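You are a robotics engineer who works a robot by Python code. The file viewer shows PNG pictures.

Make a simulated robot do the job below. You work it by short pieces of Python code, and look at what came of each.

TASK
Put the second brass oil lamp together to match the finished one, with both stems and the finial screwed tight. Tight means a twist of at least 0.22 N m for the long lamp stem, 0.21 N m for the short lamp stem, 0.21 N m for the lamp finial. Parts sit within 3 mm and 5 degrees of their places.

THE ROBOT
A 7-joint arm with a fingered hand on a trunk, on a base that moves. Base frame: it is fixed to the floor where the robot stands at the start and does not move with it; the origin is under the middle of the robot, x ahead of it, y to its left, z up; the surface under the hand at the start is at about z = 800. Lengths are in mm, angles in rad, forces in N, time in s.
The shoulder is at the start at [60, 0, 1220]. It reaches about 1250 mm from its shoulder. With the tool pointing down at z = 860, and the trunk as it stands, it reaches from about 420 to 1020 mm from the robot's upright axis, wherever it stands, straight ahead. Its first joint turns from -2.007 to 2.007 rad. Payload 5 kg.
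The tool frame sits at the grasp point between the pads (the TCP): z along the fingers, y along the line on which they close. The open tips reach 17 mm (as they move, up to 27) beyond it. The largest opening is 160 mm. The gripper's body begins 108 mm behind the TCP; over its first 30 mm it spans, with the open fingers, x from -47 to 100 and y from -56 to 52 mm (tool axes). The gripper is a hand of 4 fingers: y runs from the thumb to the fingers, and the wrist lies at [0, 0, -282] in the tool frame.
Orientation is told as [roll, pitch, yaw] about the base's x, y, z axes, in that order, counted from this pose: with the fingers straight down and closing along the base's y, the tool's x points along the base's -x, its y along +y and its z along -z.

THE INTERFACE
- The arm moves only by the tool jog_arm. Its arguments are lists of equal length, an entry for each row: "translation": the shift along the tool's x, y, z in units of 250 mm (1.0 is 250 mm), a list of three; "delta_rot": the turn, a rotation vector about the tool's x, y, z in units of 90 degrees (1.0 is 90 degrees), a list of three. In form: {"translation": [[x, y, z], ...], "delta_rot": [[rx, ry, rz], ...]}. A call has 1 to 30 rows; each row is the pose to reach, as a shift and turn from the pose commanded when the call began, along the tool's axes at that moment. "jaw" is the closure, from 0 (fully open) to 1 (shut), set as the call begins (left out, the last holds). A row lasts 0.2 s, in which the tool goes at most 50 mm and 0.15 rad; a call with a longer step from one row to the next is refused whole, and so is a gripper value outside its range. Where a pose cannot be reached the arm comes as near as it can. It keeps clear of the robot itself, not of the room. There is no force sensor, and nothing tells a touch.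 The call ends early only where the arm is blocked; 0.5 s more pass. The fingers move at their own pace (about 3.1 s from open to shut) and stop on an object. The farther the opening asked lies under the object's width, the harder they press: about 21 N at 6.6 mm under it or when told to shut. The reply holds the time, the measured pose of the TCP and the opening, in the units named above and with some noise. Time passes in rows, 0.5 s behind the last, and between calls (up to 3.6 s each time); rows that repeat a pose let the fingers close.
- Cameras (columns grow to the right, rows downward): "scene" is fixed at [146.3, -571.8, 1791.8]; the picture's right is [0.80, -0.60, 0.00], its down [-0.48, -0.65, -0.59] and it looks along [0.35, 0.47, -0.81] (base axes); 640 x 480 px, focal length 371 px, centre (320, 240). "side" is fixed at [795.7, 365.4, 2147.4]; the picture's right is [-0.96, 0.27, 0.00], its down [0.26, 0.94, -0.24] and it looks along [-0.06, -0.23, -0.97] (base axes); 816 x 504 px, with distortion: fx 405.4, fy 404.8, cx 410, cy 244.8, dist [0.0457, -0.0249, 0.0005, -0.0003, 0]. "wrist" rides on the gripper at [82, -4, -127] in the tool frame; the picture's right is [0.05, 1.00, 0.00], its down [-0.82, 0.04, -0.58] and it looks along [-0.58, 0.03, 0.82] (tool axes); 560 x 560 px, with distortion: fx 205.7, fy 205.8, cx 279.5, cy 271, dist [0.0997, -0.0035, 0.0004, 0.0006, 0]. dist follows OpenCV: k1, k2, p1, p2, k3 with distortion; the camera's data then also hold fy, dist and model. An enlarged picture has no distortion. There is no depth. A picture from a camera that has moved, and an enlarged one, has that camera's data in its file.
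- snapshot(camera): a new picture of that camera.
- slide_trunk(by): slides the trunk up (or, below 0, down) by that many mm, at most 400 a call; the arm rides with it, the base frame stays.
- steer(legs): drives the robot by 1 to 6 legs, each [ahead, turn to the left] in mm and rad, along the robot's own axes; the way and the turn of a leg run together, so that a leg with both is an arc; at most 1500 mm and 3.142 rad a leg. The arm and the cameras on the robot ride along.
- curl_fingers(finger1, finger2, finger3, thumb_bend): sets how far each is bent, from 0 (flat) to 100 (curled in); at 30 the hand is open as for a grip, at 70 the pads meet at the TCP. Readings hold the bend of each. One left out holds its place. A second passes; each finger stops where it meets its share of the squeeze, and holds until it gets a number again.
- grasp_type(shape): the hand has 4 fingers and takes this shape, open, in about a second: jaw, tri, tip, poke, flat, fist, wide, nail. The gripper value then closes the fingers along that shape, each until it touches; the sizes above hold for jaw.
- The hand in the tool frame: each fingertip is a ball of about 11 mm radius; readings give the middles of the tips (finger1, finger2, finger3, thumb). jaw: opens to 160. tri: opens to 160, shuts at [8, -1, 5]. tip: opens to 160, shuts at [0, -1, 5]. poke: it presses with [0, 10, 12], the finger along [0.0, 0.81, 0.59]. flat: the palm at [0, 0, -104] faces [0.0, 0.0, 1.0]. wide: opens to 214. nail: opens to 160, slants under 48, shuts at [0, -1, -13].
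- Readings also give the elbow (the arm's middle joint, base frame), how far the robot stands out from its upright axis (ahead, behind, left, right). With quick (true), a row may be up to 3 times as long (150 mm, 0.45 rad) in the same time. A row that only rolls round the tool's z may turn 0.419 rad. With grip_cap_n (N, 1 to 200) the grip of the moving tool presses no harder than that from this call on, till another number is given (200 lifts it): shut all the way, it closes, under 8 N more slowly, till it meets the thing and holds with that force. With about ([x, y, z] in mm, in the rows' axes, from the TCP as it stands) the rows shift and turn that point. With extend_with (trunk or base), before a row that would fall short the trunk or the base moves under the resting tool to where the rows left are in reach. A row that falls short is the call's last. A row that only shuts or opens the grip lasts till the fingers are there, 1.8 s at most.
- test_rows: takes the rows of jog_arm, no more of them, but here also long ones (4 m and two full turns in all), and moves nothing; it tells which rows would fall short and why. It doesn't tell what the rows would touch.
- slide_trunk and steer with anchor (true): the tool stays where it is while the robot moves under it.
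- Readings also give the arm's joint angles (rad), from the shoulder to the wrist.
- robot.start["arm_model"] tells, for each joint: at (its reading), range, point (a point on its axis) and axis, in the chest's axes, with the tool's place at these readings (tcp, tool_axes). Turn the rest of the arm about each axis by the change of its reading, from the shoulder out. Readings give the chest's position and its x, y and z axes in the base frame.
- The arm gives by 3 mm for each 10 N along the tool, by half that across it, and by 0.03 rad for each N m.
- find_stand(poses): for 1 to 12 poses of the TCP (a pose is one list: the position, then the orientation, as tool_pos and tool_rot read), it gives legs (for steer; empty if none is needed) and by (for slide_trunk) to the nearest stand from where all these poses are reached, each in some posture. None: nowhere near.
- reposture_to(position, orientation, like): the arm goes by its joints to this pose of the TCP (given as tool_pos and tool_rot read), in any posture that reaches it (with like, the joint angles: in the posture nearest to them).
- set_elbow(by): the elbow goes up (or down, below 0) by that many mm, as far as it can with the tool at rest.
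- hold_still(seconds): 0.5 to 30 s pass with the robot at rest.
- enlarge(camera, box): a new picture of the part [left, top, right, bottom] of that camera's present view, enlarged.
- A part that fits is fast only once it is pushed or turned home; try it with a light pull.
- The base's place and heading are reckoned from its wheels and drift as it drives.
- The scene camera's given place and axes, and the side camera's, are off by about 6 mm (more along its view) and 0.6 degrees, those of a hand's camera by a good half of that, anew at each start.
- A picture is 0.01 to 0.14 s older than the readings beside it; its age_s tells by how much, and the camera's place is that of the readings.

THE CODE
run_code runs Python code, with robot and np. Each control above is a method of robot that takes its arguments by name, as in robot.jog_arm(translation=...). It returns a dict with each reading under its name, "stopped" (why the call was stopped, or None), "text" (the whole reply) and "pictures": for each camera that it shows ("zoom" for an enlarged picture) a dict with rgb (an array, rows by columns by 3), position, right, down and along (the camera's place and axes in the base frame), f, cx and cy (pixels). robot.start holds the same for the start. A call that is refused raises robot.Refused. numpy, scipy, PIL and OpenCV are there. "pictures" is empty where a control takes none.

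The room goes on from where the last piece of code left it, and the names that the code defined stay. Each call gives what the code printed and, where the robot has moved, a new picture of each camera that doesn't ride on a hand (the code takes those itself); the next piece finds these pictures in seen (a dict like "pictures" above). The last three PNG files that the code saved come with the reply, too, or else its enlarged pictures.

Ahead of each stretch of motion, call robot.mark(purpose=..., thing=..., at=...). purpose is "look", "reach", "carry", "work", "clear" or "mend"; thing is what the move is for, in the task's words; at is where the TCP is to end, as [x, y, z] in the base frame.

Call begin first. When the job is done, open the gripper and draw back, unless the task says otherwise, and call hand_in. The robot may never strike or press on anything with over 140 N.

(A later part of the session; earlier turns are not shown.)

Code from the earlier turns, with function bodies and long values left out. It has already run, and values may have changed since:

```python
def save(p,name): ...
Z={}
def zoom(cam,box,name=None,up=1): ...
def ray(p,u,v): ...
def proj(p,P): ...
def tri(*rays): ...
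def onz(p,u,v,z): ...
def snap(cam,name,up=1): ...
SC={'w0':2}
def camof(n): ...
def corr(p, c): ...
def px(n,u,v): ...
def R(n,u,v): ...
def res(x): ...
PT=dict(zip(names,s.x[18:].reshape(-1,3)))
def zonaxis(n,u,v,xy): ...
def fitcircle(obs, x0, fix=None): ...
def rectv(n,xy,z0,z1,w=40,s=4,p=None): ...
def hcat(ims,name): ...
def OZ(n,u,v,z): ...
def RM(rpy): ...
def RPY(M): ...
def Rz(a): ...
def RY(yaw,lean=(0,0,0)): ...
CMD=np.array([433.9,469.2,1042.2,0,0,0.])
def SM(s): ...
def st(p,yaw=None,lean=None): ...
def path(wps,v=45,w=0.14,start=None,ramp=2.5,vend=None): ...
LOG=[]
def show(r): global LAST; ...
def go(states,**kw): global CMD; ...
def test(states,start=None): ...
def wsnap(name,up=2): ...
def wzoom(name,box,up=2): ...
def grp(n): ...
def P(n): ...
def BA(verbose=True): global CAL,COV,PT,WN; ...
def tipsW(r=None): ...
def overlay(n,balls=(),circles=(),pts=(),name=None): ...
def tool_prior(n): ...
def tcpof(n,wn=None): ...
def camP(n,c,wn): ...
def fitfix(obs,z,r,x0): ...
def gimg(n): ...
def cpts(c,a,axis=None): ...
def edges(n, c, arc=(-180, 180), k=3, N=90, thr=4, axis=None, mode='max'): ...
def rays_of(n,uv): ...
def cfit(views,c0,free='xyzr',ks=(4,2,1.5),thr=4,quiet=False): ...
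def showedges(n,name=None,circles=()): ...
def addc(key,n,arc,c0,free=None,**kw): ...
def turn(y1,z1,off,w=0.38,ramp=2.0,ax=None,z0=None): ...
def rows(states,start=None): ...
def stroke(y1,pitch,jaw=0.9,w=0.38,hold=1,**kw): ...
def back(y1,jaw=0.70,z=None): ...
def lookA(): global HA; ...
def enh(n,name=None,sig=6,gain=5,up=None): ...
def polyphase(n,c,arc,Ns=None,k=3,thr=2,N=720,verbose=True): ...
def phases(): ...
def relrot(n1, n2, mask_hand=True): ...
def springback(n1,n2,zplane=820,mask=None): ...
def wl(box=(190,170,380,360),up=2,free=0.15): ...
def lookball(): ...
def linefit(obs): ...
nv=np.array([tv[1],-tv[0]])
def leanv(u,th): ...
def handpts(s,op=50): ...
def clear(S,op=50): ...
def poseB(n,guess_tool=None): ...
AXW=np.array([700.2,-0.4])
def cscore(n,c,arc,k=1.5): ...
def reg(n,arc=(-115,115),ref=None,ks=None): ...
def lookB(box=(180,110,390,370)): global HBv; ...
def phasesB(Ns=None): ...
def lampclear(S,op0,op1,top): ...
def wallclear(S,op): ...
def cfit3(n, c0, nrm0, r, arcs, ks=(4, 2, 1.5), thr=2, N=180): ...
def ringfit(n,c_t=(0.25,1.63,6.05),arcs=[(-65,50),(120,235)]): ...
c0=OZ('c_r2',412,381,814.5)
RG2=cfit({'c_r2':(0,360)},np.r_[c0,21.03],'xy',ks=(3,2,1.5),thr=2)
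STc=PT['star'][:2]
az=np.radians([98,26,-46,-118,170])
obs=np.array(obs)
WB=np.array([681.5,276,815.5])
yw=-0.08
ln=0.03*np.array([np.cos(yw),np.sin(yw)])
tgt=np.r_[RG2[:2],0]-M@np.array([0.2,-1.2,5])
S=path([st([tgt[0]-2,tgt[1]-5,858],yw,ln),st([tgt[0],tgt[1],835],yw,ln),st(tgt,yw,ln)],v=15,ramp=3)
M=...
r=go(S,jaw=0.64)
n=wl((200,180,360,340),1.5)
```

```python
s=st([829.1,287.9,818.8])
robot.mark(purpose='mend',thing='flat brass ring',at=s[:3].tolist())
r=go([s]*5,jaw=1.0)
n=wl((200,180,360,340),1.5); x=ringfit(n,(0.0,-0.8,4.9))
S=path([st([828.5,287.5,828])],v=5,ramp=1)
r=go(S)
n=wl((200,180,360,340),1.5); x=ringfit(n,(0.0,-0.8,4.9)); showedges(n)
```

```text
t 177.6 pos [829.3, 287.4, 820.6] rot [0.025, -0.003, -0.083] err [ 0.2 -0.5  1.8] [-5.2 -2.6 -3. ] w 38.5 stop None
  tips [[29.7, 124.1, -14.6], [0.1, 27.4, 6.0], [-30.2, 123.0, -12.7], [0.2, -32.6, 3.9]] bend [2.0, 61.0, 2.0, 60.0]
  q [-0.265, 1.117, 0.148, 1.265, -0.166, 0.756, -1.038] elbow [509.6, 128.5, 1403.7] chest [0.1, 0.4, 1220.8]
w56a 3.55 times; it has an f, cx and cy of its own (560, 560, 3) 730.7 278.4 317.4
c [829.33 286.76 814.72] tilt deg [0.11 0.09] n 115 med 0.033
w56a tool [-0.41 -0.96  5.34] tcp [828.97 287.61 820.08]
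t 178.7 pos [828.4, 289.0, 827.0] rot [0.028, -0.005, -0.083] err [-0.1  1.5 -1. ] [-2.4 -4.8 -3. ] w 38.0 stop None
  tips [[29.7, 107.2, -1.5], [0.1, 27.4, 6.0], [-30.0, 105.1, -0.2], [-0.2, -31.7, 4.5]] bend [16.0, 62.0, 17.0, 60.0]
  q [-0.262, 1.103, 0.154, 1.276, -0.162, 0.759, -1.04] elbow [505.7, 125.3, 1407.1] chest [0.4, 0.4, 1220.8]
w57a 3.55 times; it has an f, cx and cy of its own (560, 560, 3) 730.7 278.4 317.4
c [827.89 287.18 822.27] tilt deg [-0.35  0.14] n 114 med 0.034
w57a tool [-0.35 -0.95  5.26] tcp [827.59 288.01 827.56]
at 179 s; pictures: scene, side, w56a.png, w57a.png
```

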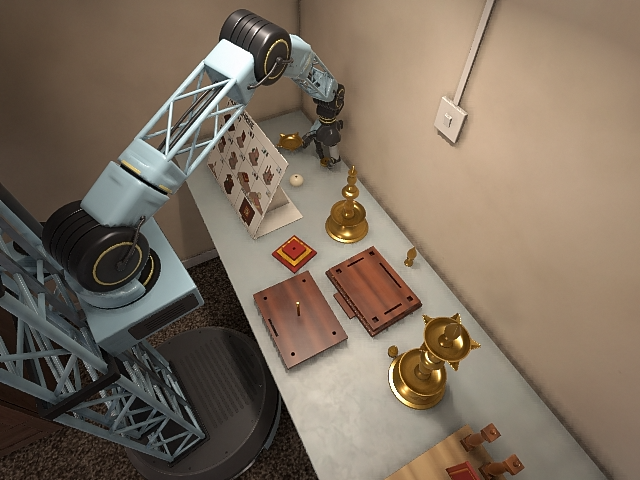

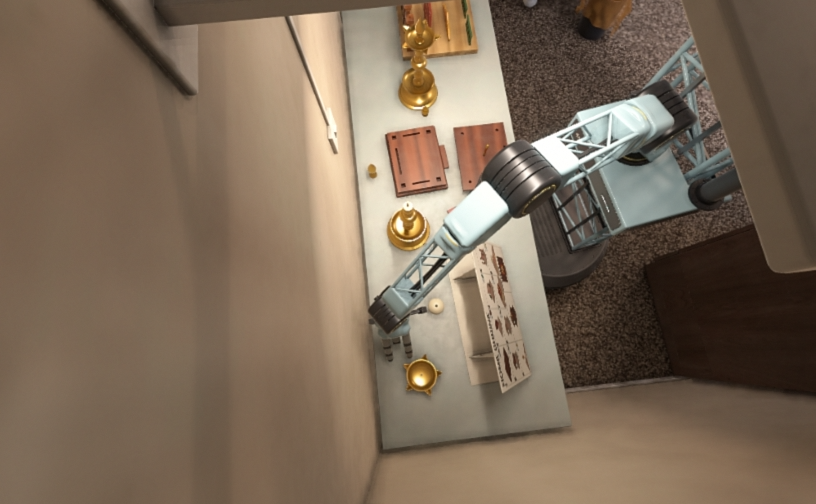

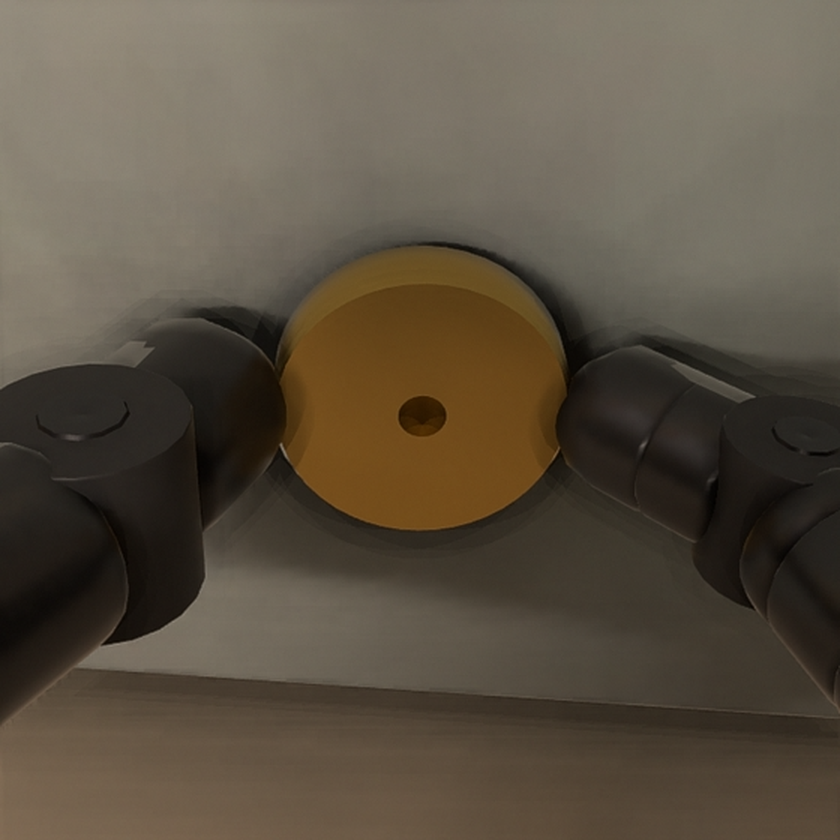

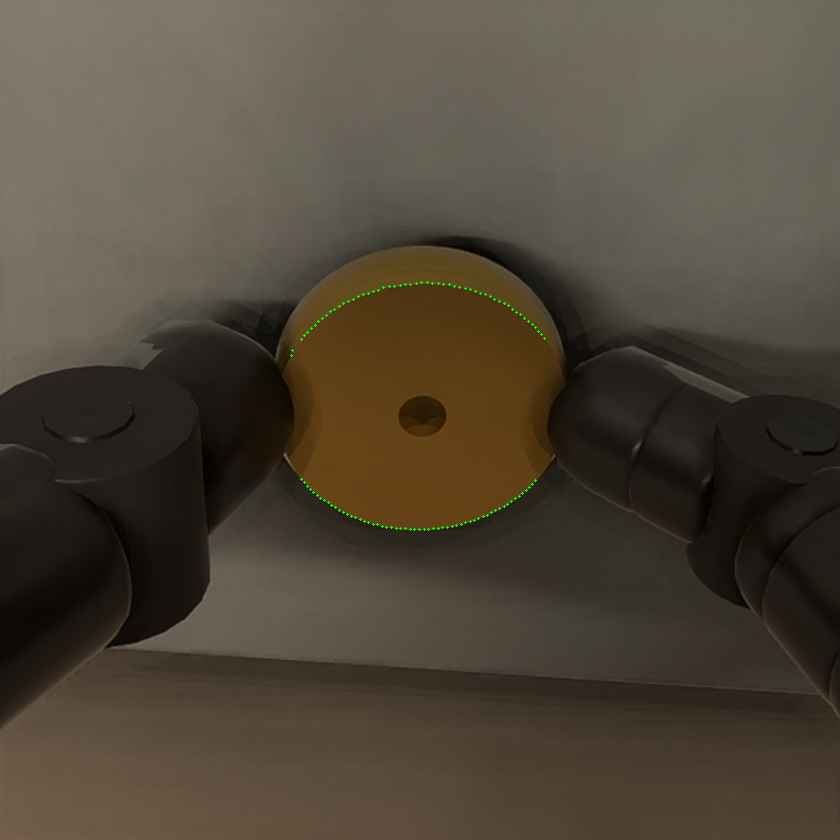

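```python
r=robot.hold_still(seconds=2.0); show(r)
n=wl((200,180,360,340),1.5); x=ringfit(n,(-0.3,-0.9,5.3)); showedges(n)
```

```text
t 180.7 pos [828.5, 289.2, 827.2] rot [0.028, -0.005, -0.083] err [ 0.   1.7 -0.8] [-2.4 -4.8 -3. ] w 38.0 stop None
  tips [[29.7, 107.2, -1.5], [0.1, 27.4, 6.0], [-30.0, 105.1, -0.2], [-0.2, -31.7, 4.5]] bend [16.0, 62.0, 17.0, 60.0]
  q [-0.262, 1.103, 0.154, 1.276, -0.162, 0.759, -1.04] elbow [505.7, 125.3, 1407.1] chest [0.4, 0.5, 1220.8]
w58a 3.55 times; it has an f, cx and cy of its own (560, 560, 3) 730.7 278.4 317.4
c [828.   287.36 822.39] tilt deg [-0.43  0.08] n 114 med 0.034
w58a tool [-0.39 -0.95  5.34] tcp [827.65 288.19 827.75]
at 181 s; pictures: scene, side, w58a.png
```

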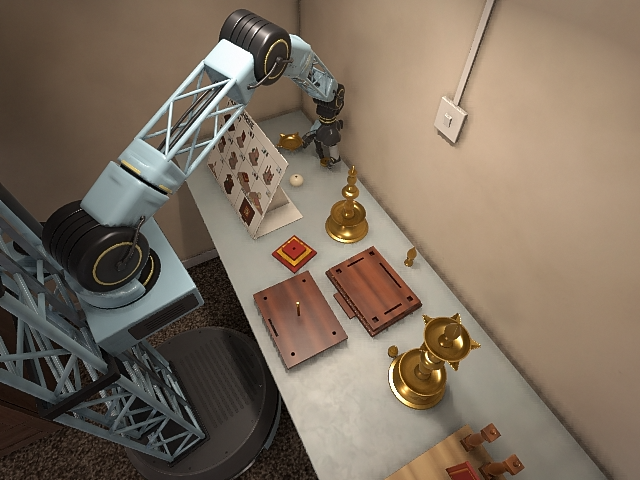

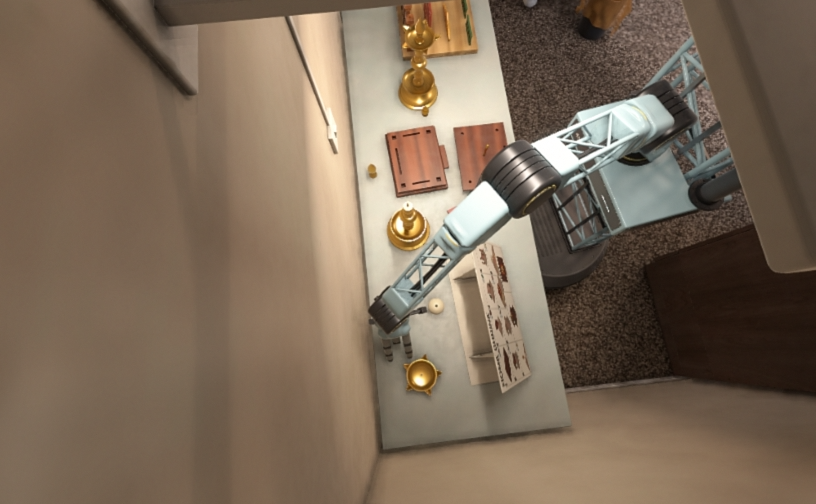

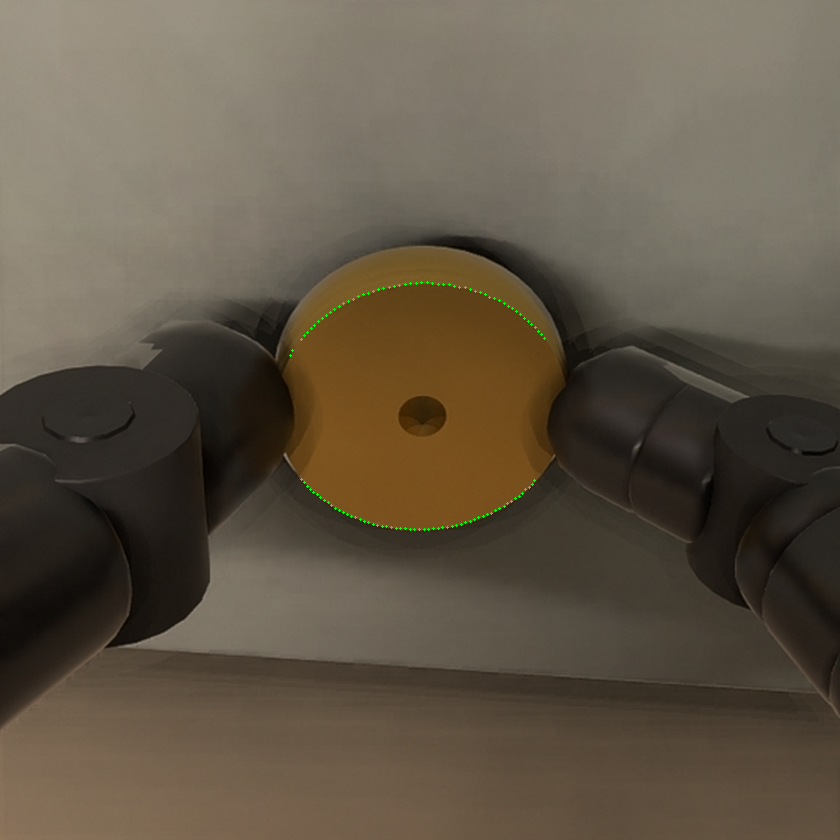

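```python
M=SM(CMD); ct=np.array([-0.37,-0.95,5.3])
hv=np.r_[AXW,1098.6]-M@ct+np.array([0,0,0.6])
S=path([st([822,275,880]),st([775,175,1050]),st([722,55,1122]),st([hv[0]+1,hv[1]+4,1118]),st(hv)],v=30,ramp=4)
print(len(S),hv); wallclear(S,40); lampclear(S,40,40,1078); clear(S,40)
print(np.round(np.array(S)[-8:,:3],1))
robot.mark(purpose='carry',thing='flat brass ring',at=hv.tolist())
r=go(S)
n=wl((190,130,370,340),1.5,free=0.05); x=ringfit(n,ct); showedges(n)
zoom('scene',[300,130,407,210],'c_r3',1.5)
```

```text
20 [ 699.89    0.42 1104.53]
wall (np.float64(26.5), 'box', 0)
lamp clearance -2.4
{'wall': (17.0, 'box', 0), 'left': (244.0, 'f3', 0), 'table': (16.3, 'thumbt', 0), 'cardtop': (111.5, 'f1c', 19)}
[[ 753.3  126.8 1092.2]
 [ 743.4  104.4 1106.8]
 [ 732.8   80.2 1117.7]
 [ 721.7   54.3 1122. ]
 [ 710.6   28.7 1121.3]
 [ 702.7    9.6 1119.3]
 [ 700.1    1.5 1110.9]
 [ 699.9    0.4 1104.5]]
t 185.0 pos [698.8, 0.5, 1103.7] rot [0.03, -0.005, -0.083] err [-1.09  0.08 -0.83] [-0.4 -5.  -3. ] w 0.2 stop None
  tips [[30.5, 95.0, 4.4], [0.4, 6.2, 5.8], [-29.9, 96.1, 3.7], [-0.4, -10.2, 4.0]] bend [26.0, 71.0, 25.0, 70.0]
  q [0.168, 0.459, 0.199, 1.819, -0.079, 0.867, -1.428] elbow [317.1, -36.0, 1645.1] chest [0.5, 0.9, 1220.1]
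w59a 2.75 times; it has an f, cx and cy of its own (560, 560, 3) 566.0 278.8 372.2
c [ 685.62   -1.05 1121.32] tilt deg [-0.12 23.32] n 88 med 0.504
w59a tool [ 12.73  -2.18 -17.4 ] tcp [ 698.6     0.58 1104.04]
c_r3 5.98 times; it has an f, cx and cy of its own (480, 640, 3) 2219.1 119.6 658.7
at 185 s; pictures: scene, side, w59a.png, c_r3.png
```

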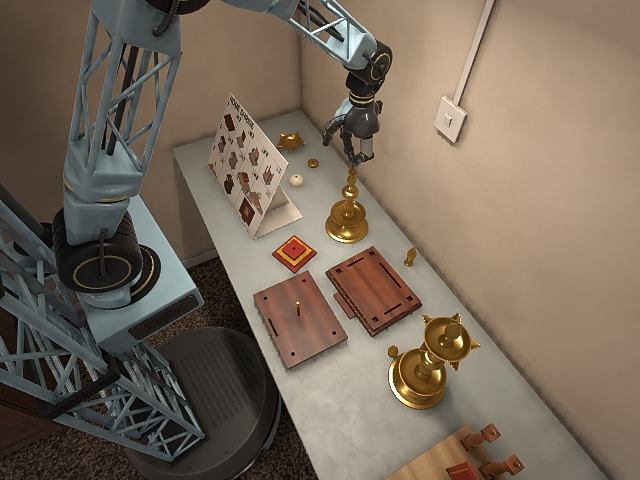

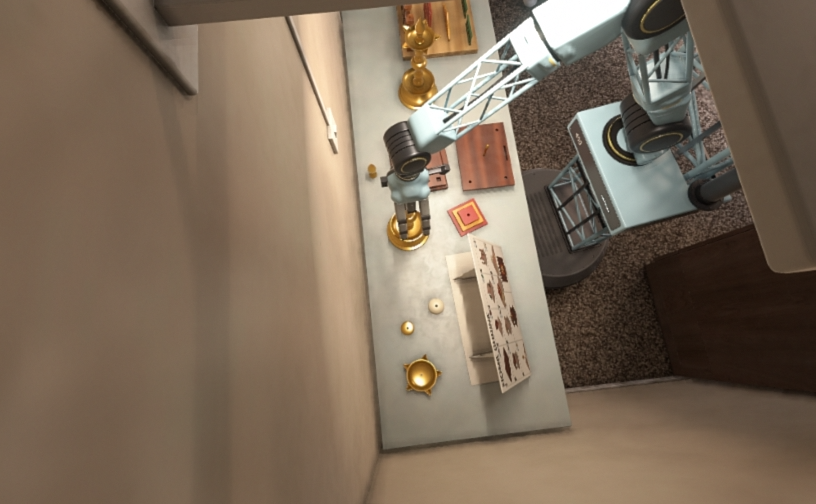

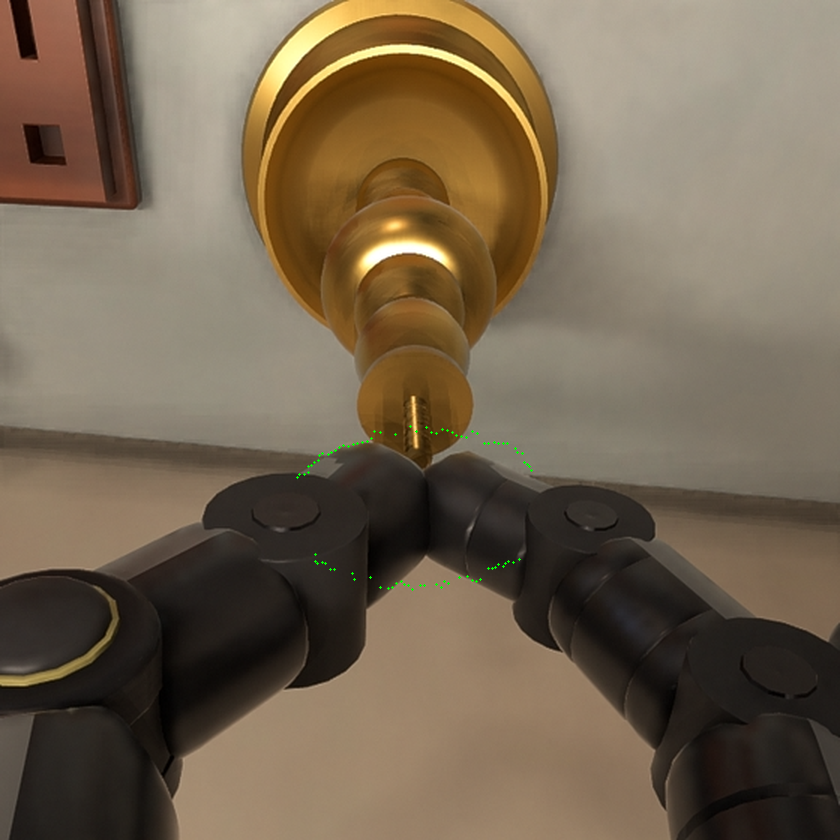

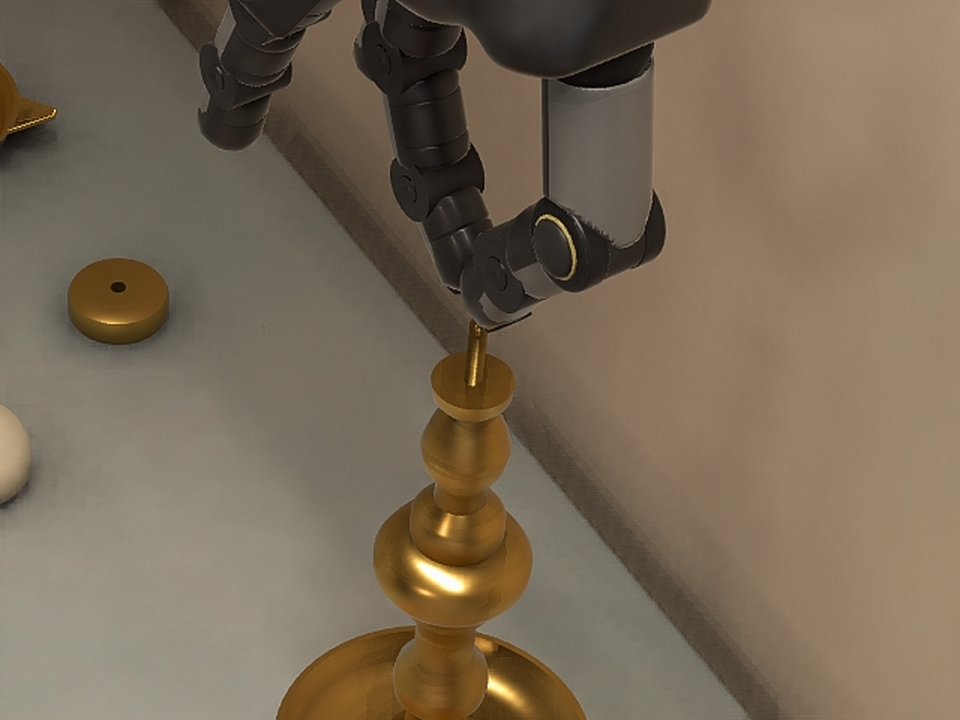

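```python
zoom('scene',[262,120,369,200],'c_r4',1.5); zoom('side',[360,290,496,400],'s_r4',1.3); SC['s_r4']=1.3
print(OZ('c_r3',118,287,814.5))
zoom('scene',[335,135,388,175],'c_h4',1.5)
```

```text
c_r4 5.98 times; it has an f, cx and cy of its own (480, 640, 3) 2219.1 346.9 718.5
s_r4 4.61 times; it has an f, cx and cy of its own (504, 816, 3) 1868.6 325.2 -208.0
[790.48 318.1  814.5 ]
c_h4 12.00 times; it has an f, cx and cy of its own (480, 640, 3) 4452.1 -178.0 1260.0
at 185 s; pictures: c_r4.png, s_r4.png, c_h4.png
```

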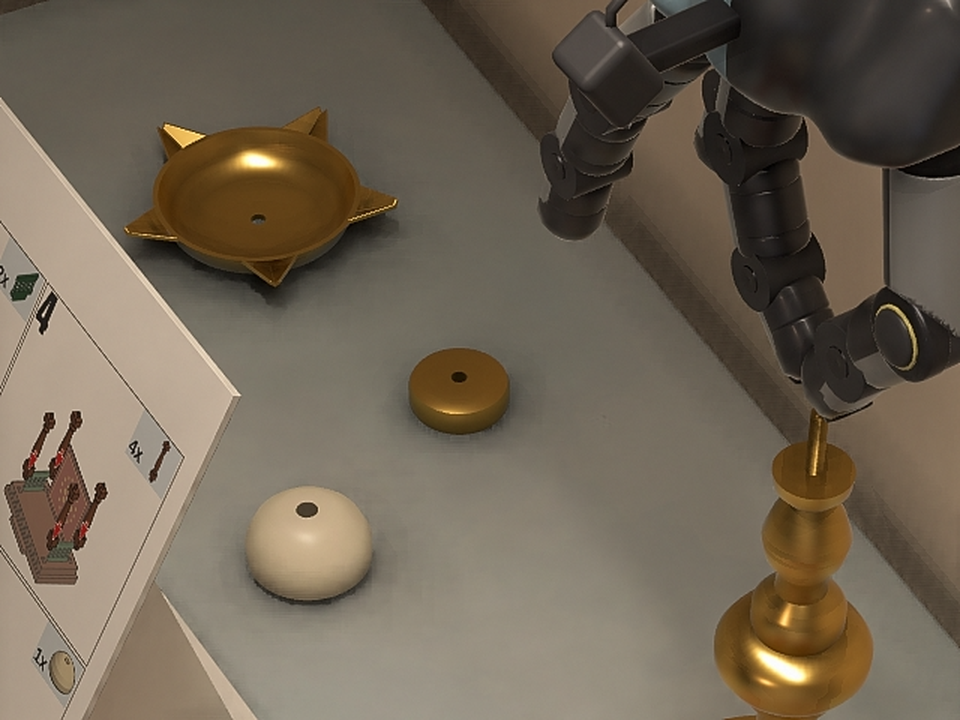

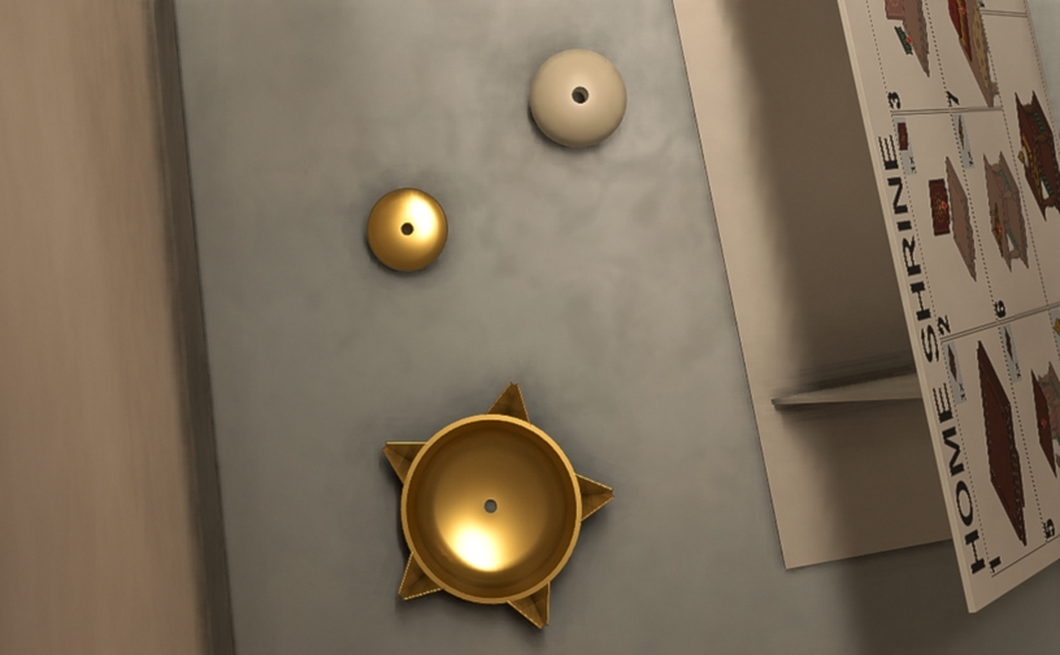

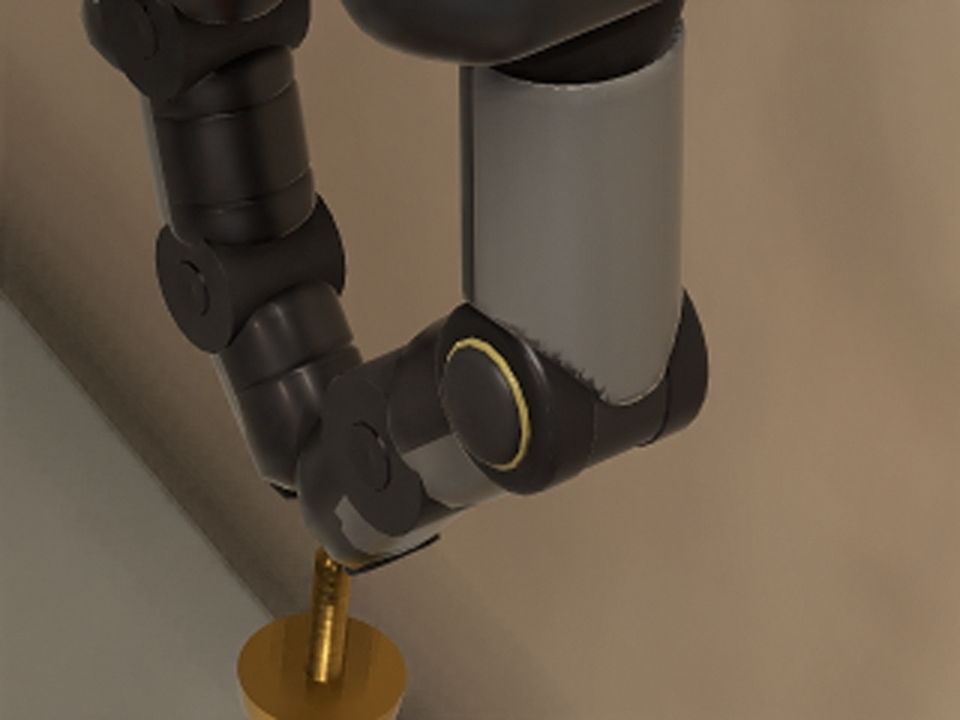

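```python
zoom('scene',[301,154,325,172],'c_r5',1.5); zoom('side',[395,319,421,337],'s_r5',1.2); SC['s_r5']=1.2
print([k for k in Z.keys()])
```

```text
c_r5 16.00 times; it has an f, cx and cy of its own (480, 640, 3) 5936.2 432.0 1472.0
s_r5 15.66 times; it has an f, cx and cy of its own (504, 816, 3) 6348.5 439.1 -1050.1
['s_lamp', 'c_lamp', 's_mid', 'c_far', 'c_mid', 'c_foot', 'card1', 'card2', 'card3', 's_a', 's_b', 's_c', 'w0', 'c_d', 'c_e', 's_lampT', 'c_sw', 's_sw', 's_corner', 's_full', 'c_full', 'w1', 'w1a', 'w1b', 'w1c', 'w1d', 'w1e', 's_h1', 'w2', 'w2a', 's_h2', 'w3', 'w3a', 's_h3', 'w3b', 'w4', 'w4a', 's_h4', 'w5', 'w5a', 'w5b', 'c_h5', 's_h5', 'w5c', 'w6a', 'c_h6', 'w7a', 'c_h7', 'w8', 'w8a', 'c_h8', 'w9', 'w9a', 'c_h9', 'w10a', 'w11a', 'c_h11', 'w12', 'w12a', 'c_h12', 'w13', 'w13a', 'c_h13', 'w13b', 'w14a', 'c_h14', 'w15a', 'c_h15', 'w16a', 'w17a', 'w18a', 'w19a', 'c_h19', 'w20a', 'c_h20', 'w20b', 'w20c', 'w21a', 'w21b', 'w21c', 'w22a', 'w22b', 'w22c', 'w22f', 'w23a', 'w23b', 'w23c', 'w23f', 'c_h23', 'c_wr', 's_wr', 'w24a', 'w24f', 'w25a', 'w26a', 'c_h26', 'w27a', 'w28a', 'c_h28', 'w29a', 'w30a', 'w30f', 's_h30', 'w30b', 'w31a', 'w32a', 'w33a', 'c_h33', 's_h33', 'w34a', 's_h34', 'c_h34', 'w35a', 'w36a', 'c_h36', 'w37a', 'w38a', 'w39a', 'w39b', 'w39c', 'w40a', 'w40b', 'w40c', 'w41a', 'w41b', 'w41c', 'w41f', 'w42a', 'w42b', 'w42c', 'w42f', 'w43a', 'w43b', 'w43c', 'w44a', 'w44b', 'w44c', 'w44f', 'w45a', 'w45b', 'w45c', 'w45f', 'w46a', 'w46b', 'w46c', 'w46f', 'w47a', 'w47b', 'w47c', 'w47f', 'w48a', 'w48f', 'w49a', 'w50a', 'w51a', 'w52a', 'w53a', 'c_r2', 's_r2', 'w54a', 'w55a', 'w56a', 'w57a', 'w58a', 'w59a', 'c_r3', 'c_r4', 's_r4', 'c_h4', 'c_r5', 's_r5']
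at 185 s; pictures: c_r5.png, s_r5.png
```

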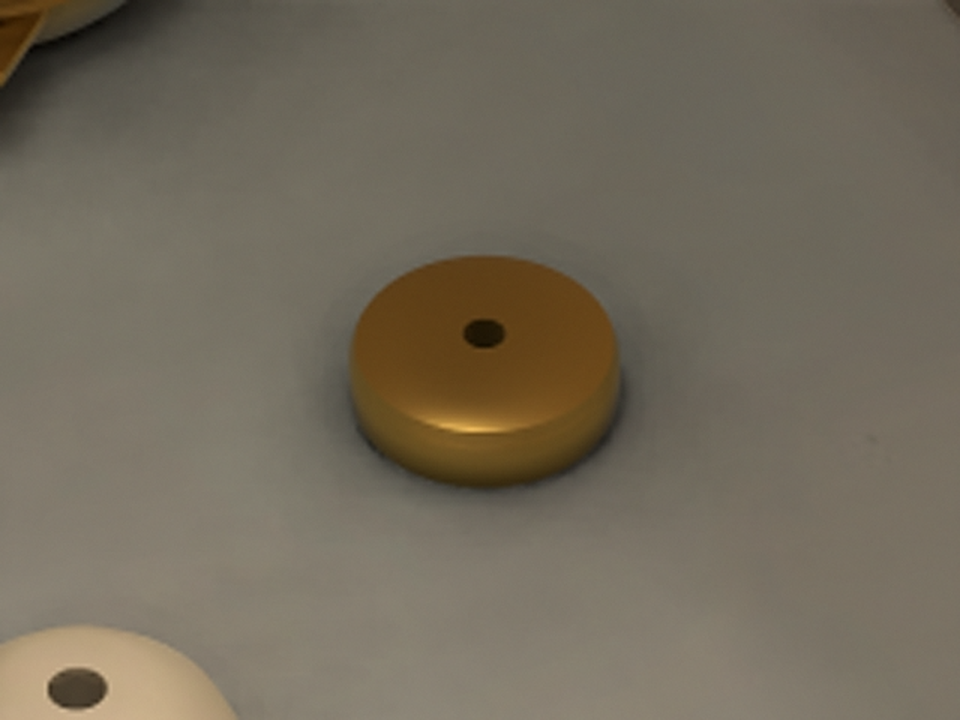

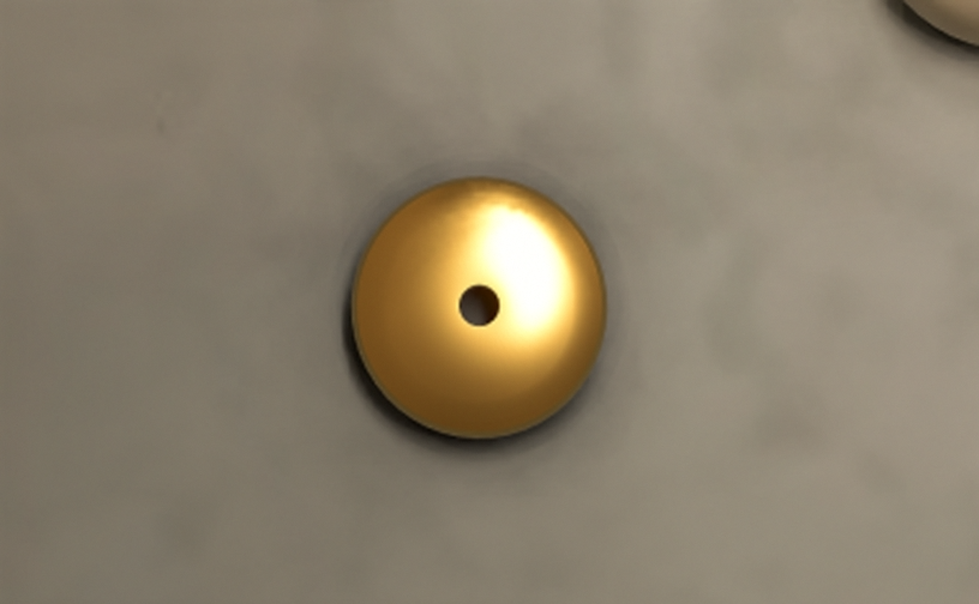

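```python
for cam in ['c_r4','s_r4']:
    pass
ps=seen['scene']; 
print(proj(P('c_full'),np.array([[525.6,-502.3,1060]])),proj(P('s_full'),np.array([[525.6,-502.3,1060]])))
zoom('scene',[405,320,485,380],'c_ref2',1.5); zoom('side',[390,15,450,75],'s_ref2',1.4); SC['s_ref2']=1.4
for n in Z:
    if n.startswith('w'):
        p=P(n); X=np.array([[525.6,-502.3,1060.]]); d=X[0]-p['position']
        if d@p['along']>0.25*np.linalg.norm(d):
            u,v=proj(p,X)[0]
            if 0<u<560 and 0<v<560: print(n,np.round([u,v]),np.round(p['position']),round(p['f']),round(np.linalg.norm(d)))
```

```text
[[444.08 342.89]] [[419.14  43.18]]
c_ref2 8.00 times; it has an f, cx and cy of its own (480, 640, 3) 2968.1 -680.0 -640.0
s_ref2 8.57 times; it has an f, cx and cy of its own (504, 816, 3) 3473.2 322.8 1950.2
w46f [ 40. 498.] [ 665.   77. 1156.] 206 604
w47f [ 47. 496.] [ 666.   78. 1157.] 206 605
at 185 s; pictures: c_ref2.png, s_ref2.png
```

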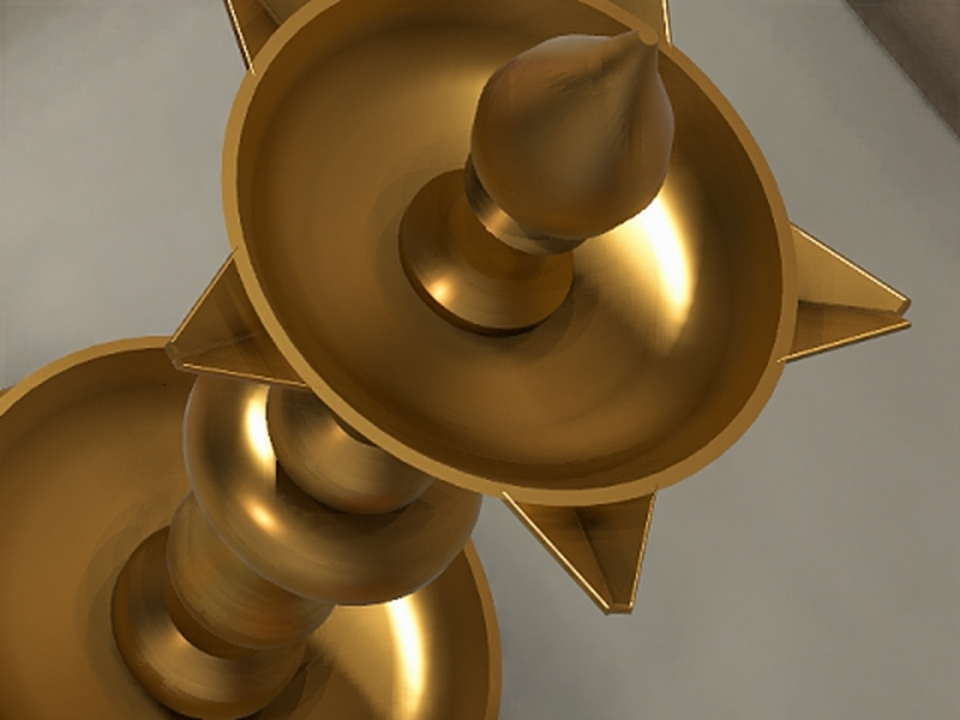

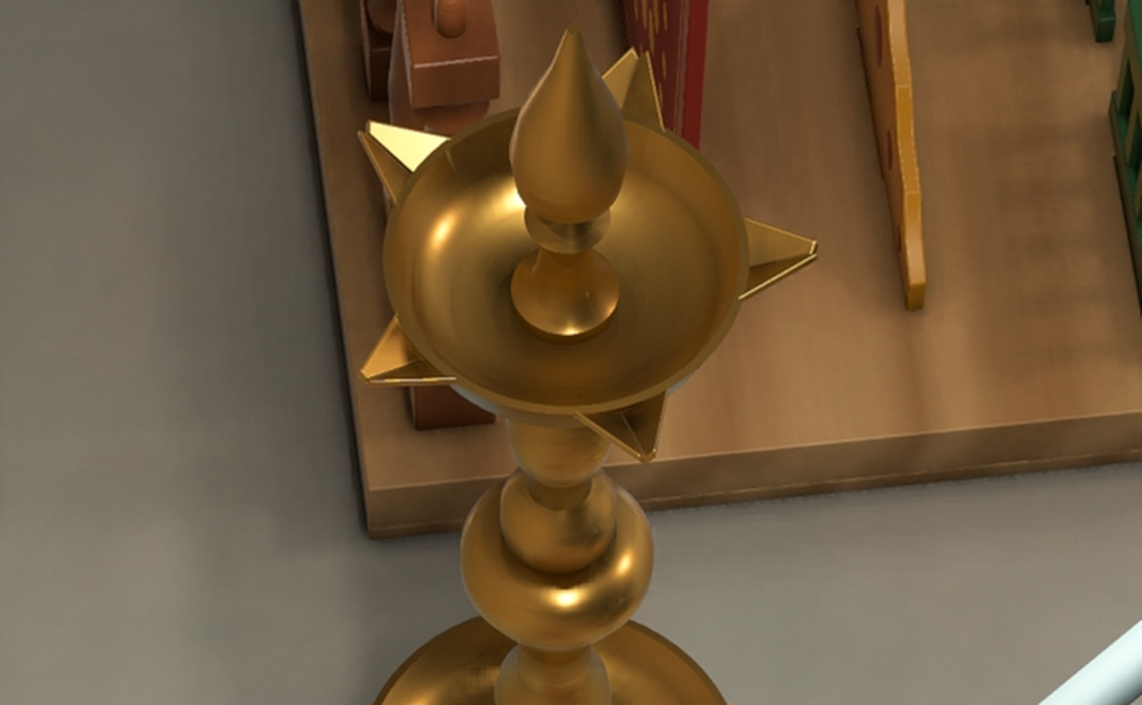

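```python
RG3=cfit({'s_r5':(0,360),'c_r5':(-30,120)},np.r_[790.3,318,812,21.3],'xy',ks=(8,4),thr=1)
print(tri(R('c_r5',484,333),R('s_r5',479,305)))
RG3=np.r_[tri(R('c_r5',484,333),R('s_r5',479,305))[0][:2],812,21]
yw=0.9; M=RY(yw); tg=np.r_[RG3[:2],0]-M@np.array([0,-1,0]); tg[2]=835
S1=path([st([706,14,1122],0.0,(0,0)),st([738,105,1110],0.25,(0,0))],v=42,ramp=2)
robot.mark(purpose='mend',thing='flat brass ring',at=tg.tolist())
r=go(S1)
r=robot.grasp_type(shape='nail'); show(r)
S=path([st([780,280,930],0.8,(0,0)),st(tg,yw,(0,0))],v=36,ramp=3); print(len(S)); wallclear(S,110); clear(S,110)
r=go(S,jaw=0.70)
n=wl((190,170,370,350),1.5)
zoom('scene',[290,135,340,173],'c_n1',1.5)
```

```text
circle [790.76 318.86 812.    21.3 ] n 127 med 0.62
(array([790.41, 317.92, 814.78]), [0.15197153268513605, 0.15197153268507668])
t 186.5 pos [736.6, 105.0, 1108.2] rot [0.003, 0.002, 0.253] err [-1.4 -0.  -1.8] [2.4 2.7 3. ] w 0.2 stop None
  tips [[30.4, 94.7, 5.4], [0.4, 6.2, 5.8], [-29.1, 95.8, 3.8], [-0.4, -10.2, 4.0]] bend [27.0, 71.0, 27.0, 70.0]
  q [0.052, 0.543, 0.279, 1.677, -0.173, 0.948, -1.532] elbow [354.0, -3.2, 1625.6] chest [0.4, 1.0, 1220.1]
t 187.4 pos [736.2, 104.7, 1108.2] rot [0.005, 0.001, 0.251] err [-1.8 -0.3 -1.8] [4.6 2.2 1. ] w 158.8 stop None
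  tips [[29.9, 121.2, -12.2], [-0.2, 87.2, 7.8], [-29.9, 121.0, -12.3], [-0.3, -86.2, 7.5]] bend [4.0, 32.0, 5.0, 32.0]
  q [0.054, 0.543, 0.281, 1.679, -0.171, 0.944, -1.532] elbow [354.6, -4.5, 1626.9] chest [0.4, 0.9, 1220.1]
13
wall (np.float64(42.6), 'thumb', 12)
{'wall': (40.1, 'thumbk', 12), 'left': (255.8, 'f3', 12), 'table': (18.0, 'thumbt', 12), 'cardtop': (79.4, 'f1', 4)}
t 190.5 pos [786.6, 317.5, 834.0] rot [-0.001, 0.005, 0.901] err [-3.03 -1.04 -1.  ] [-4.5  2.3  1. ] w 48.4 stop None
  tips [[29.9, 123.6, -13.1], [0.1, 34.4, -12.2], [-29.1, 123.2, -12.9], [0.6, -37.5, -14.3]] bend [2.0, 62.0, 2.0, 45.0]
  q [-0.218, 1.077, 0.323, 1.361, -0.415, 0.773, -1.789] elbow [502.8, 113.2, 1422.4] chest [0.5, 1.1, 1220.0]
w60a 3.17 times; it has an f, cx and cy of its own (560, 560, 3) 652.0 278.5 313.1
c_n1 12.63 times; it has an f, cx and cy of its own (480, 640, 3) 4686.5 383.2 1326.3
at 190 s; pictures: scene, side, w60a.png, c_n1.png
```

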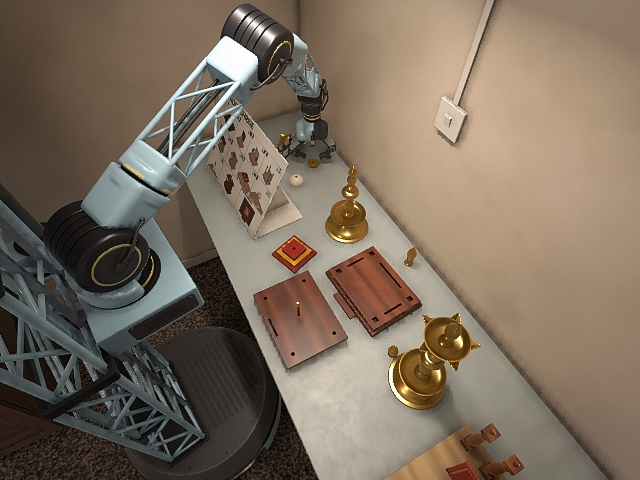

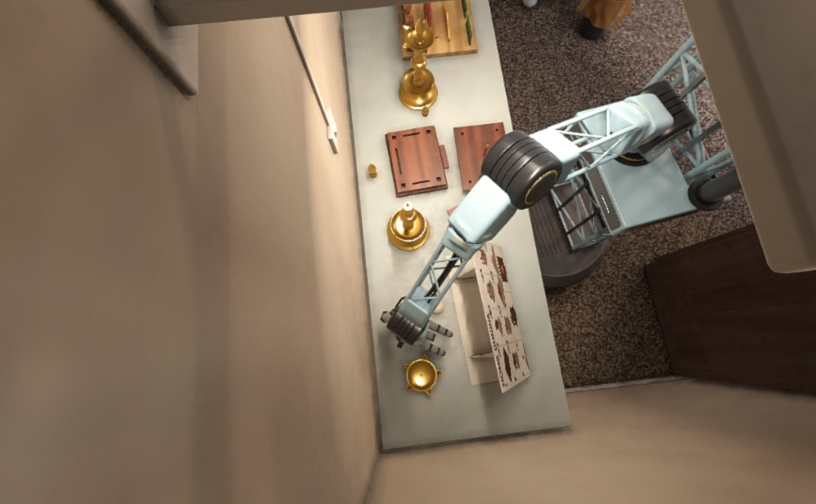

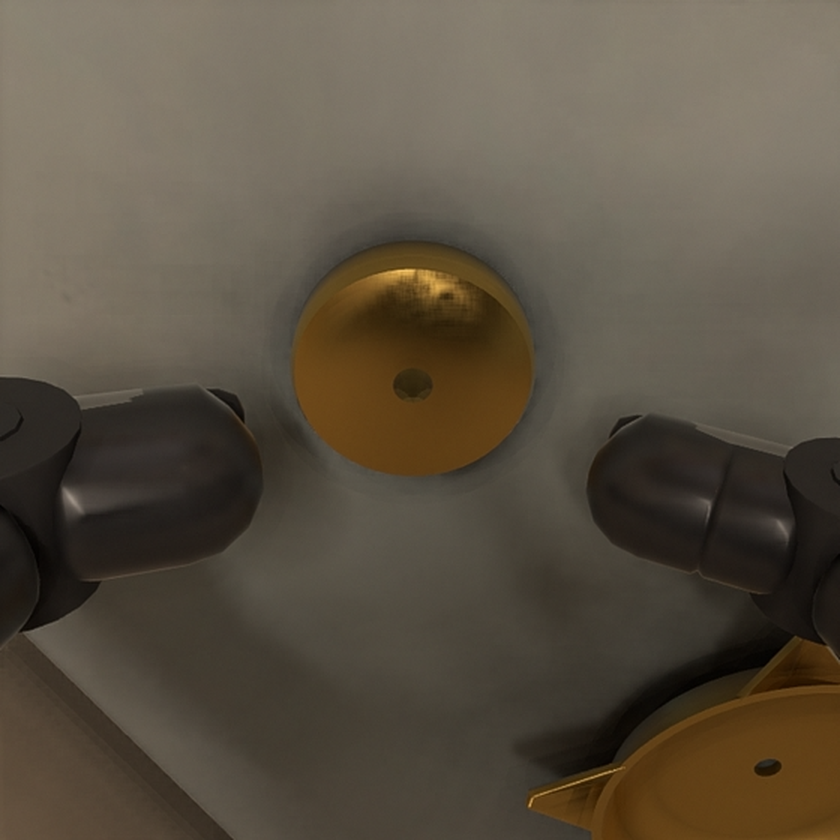

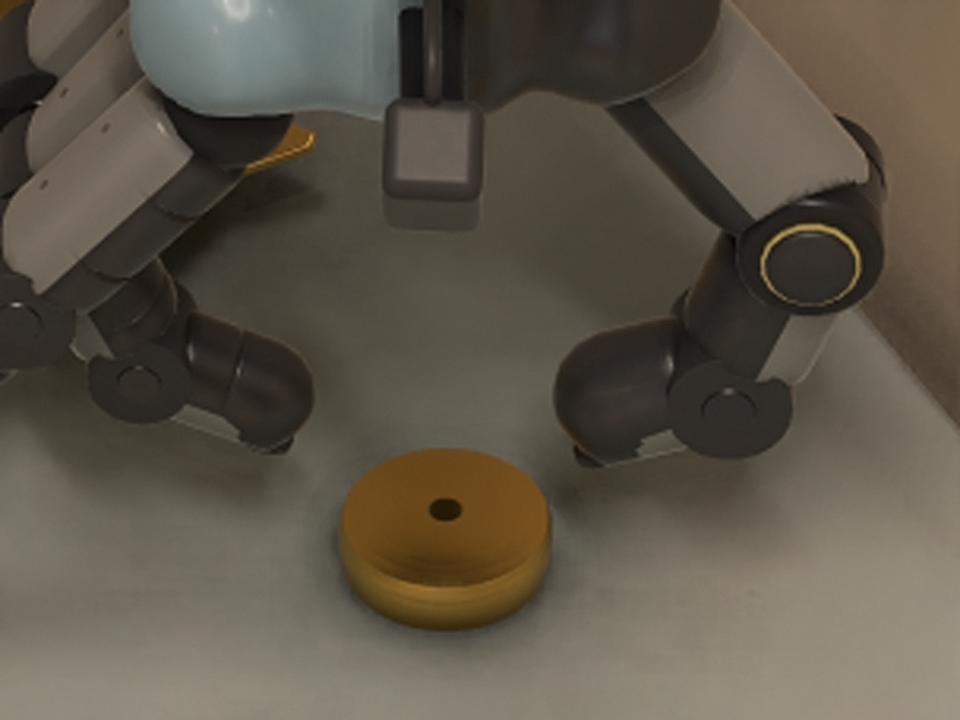

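```python
n='w60a'; t,M=tcpof(n); o,d=R(n,413,372); c0=o+d*(812-o[2])/d[2]
x=cfit3(n,c0,[0,0],21.03,[(0,360)],ks=(5,3,2,1.5)); showedges(n)
print('tool',M.T@(x[:3]-t),'tcp',t,'cmd',CMD)
o,d=R(n,412.5,385); 
for z in (812,813,814,815): print(z,o+d*(z-o[2])/d[2])
```

```text
c [788.99 316.06 812.08] tilt deg [ 48.14 -35.31] n 168 med 0.047
tool [-1.08 -2.42 22.53] tcp [786.47 316.81 834.61] cmd [789.63 318.54 835.     0.9    0.     0.  ]
812 [791.17 319.08 812.  ]
813 [790.82 318.61 813.  ]
814 [790.48 318.14 814.  ]
815 [790.14 317.66 815.  ]
at 190 s; pictures: w60a.png
```

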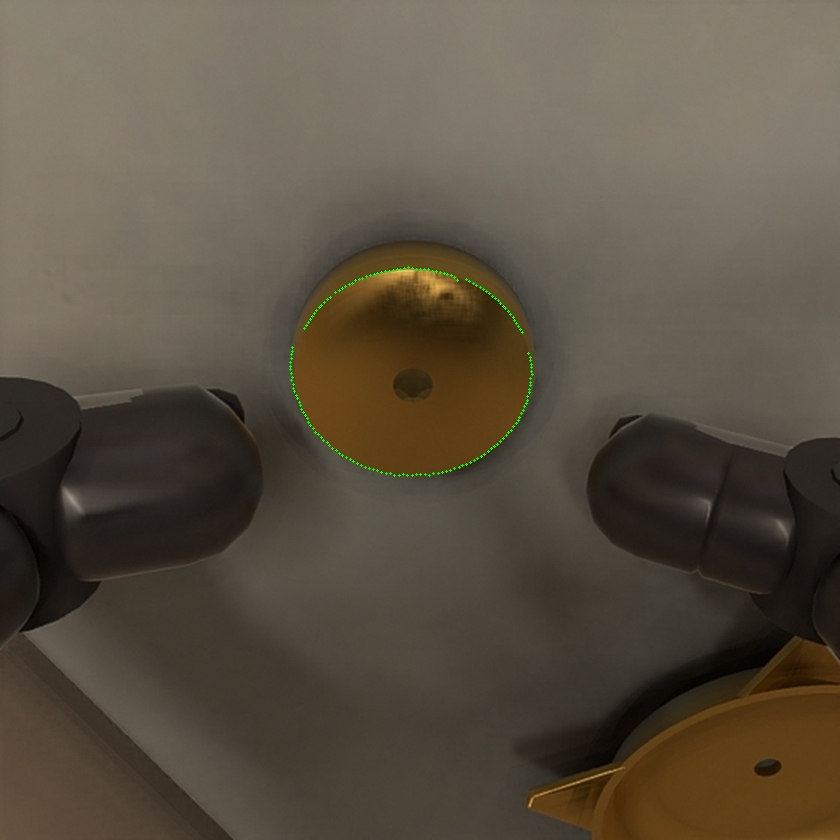

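```python
t,M=tcpof('w60a')
def tp(n,u,v,xt):
    o,d=R(n,u,v); o=M.T@(o-t); d=M.T@d; return o+d*(xt-o[0])/d[0]
for nm,(a,b) in {'finger':((289,449),(616,422)),'thumb':((577,460),(239,396))}.items():
    print(nm,[np.round(tp('c_n1',*a,x),1) for x in (4,8)],[np.round(tp('w60a',*b,x),1) for x in (4,8)])
print('ball centres',tp('c_n1',261,392,0),tp('c_n1',608,392,0))
x=cfit3('w60a',np.r_[790.4,317.9,812],[0,0],21.03,[(0,110),(170,290)],ks=(2,1.5)); print(M.T@(x[:3]-t))
zoom('wrist',[205,240,345,320],'tmp',2)
```

```text
finger [array([ 4. , 28.8, -1.5]), array([ 8. , 28.5, -5. ])] [array([ 4. , 29.1, -1. ]), array([ 8. , 27.3, -7.3])]
thumb [array([  4. , -29.3,  -0.6]), array([  8. , -29.3,  -4.1])] [array([  4. , -29.7,   2. ]), array([  8. , -28.5,  -4.5])]
ball centres [  0.    34.42 -12.62] [  0.   -35.22 -15.  ]
c [790.21 317.72 812.89] tilt deg [-0.1   0.43] n 115 med 0.045
[-3.14 -2.35 21.7 ]
tmp 4.05 times; it has an f, cx and cy of its own (560, 560, 3) 832.4 297.6 244.0
at 190 s; pictures: tmp.png
```

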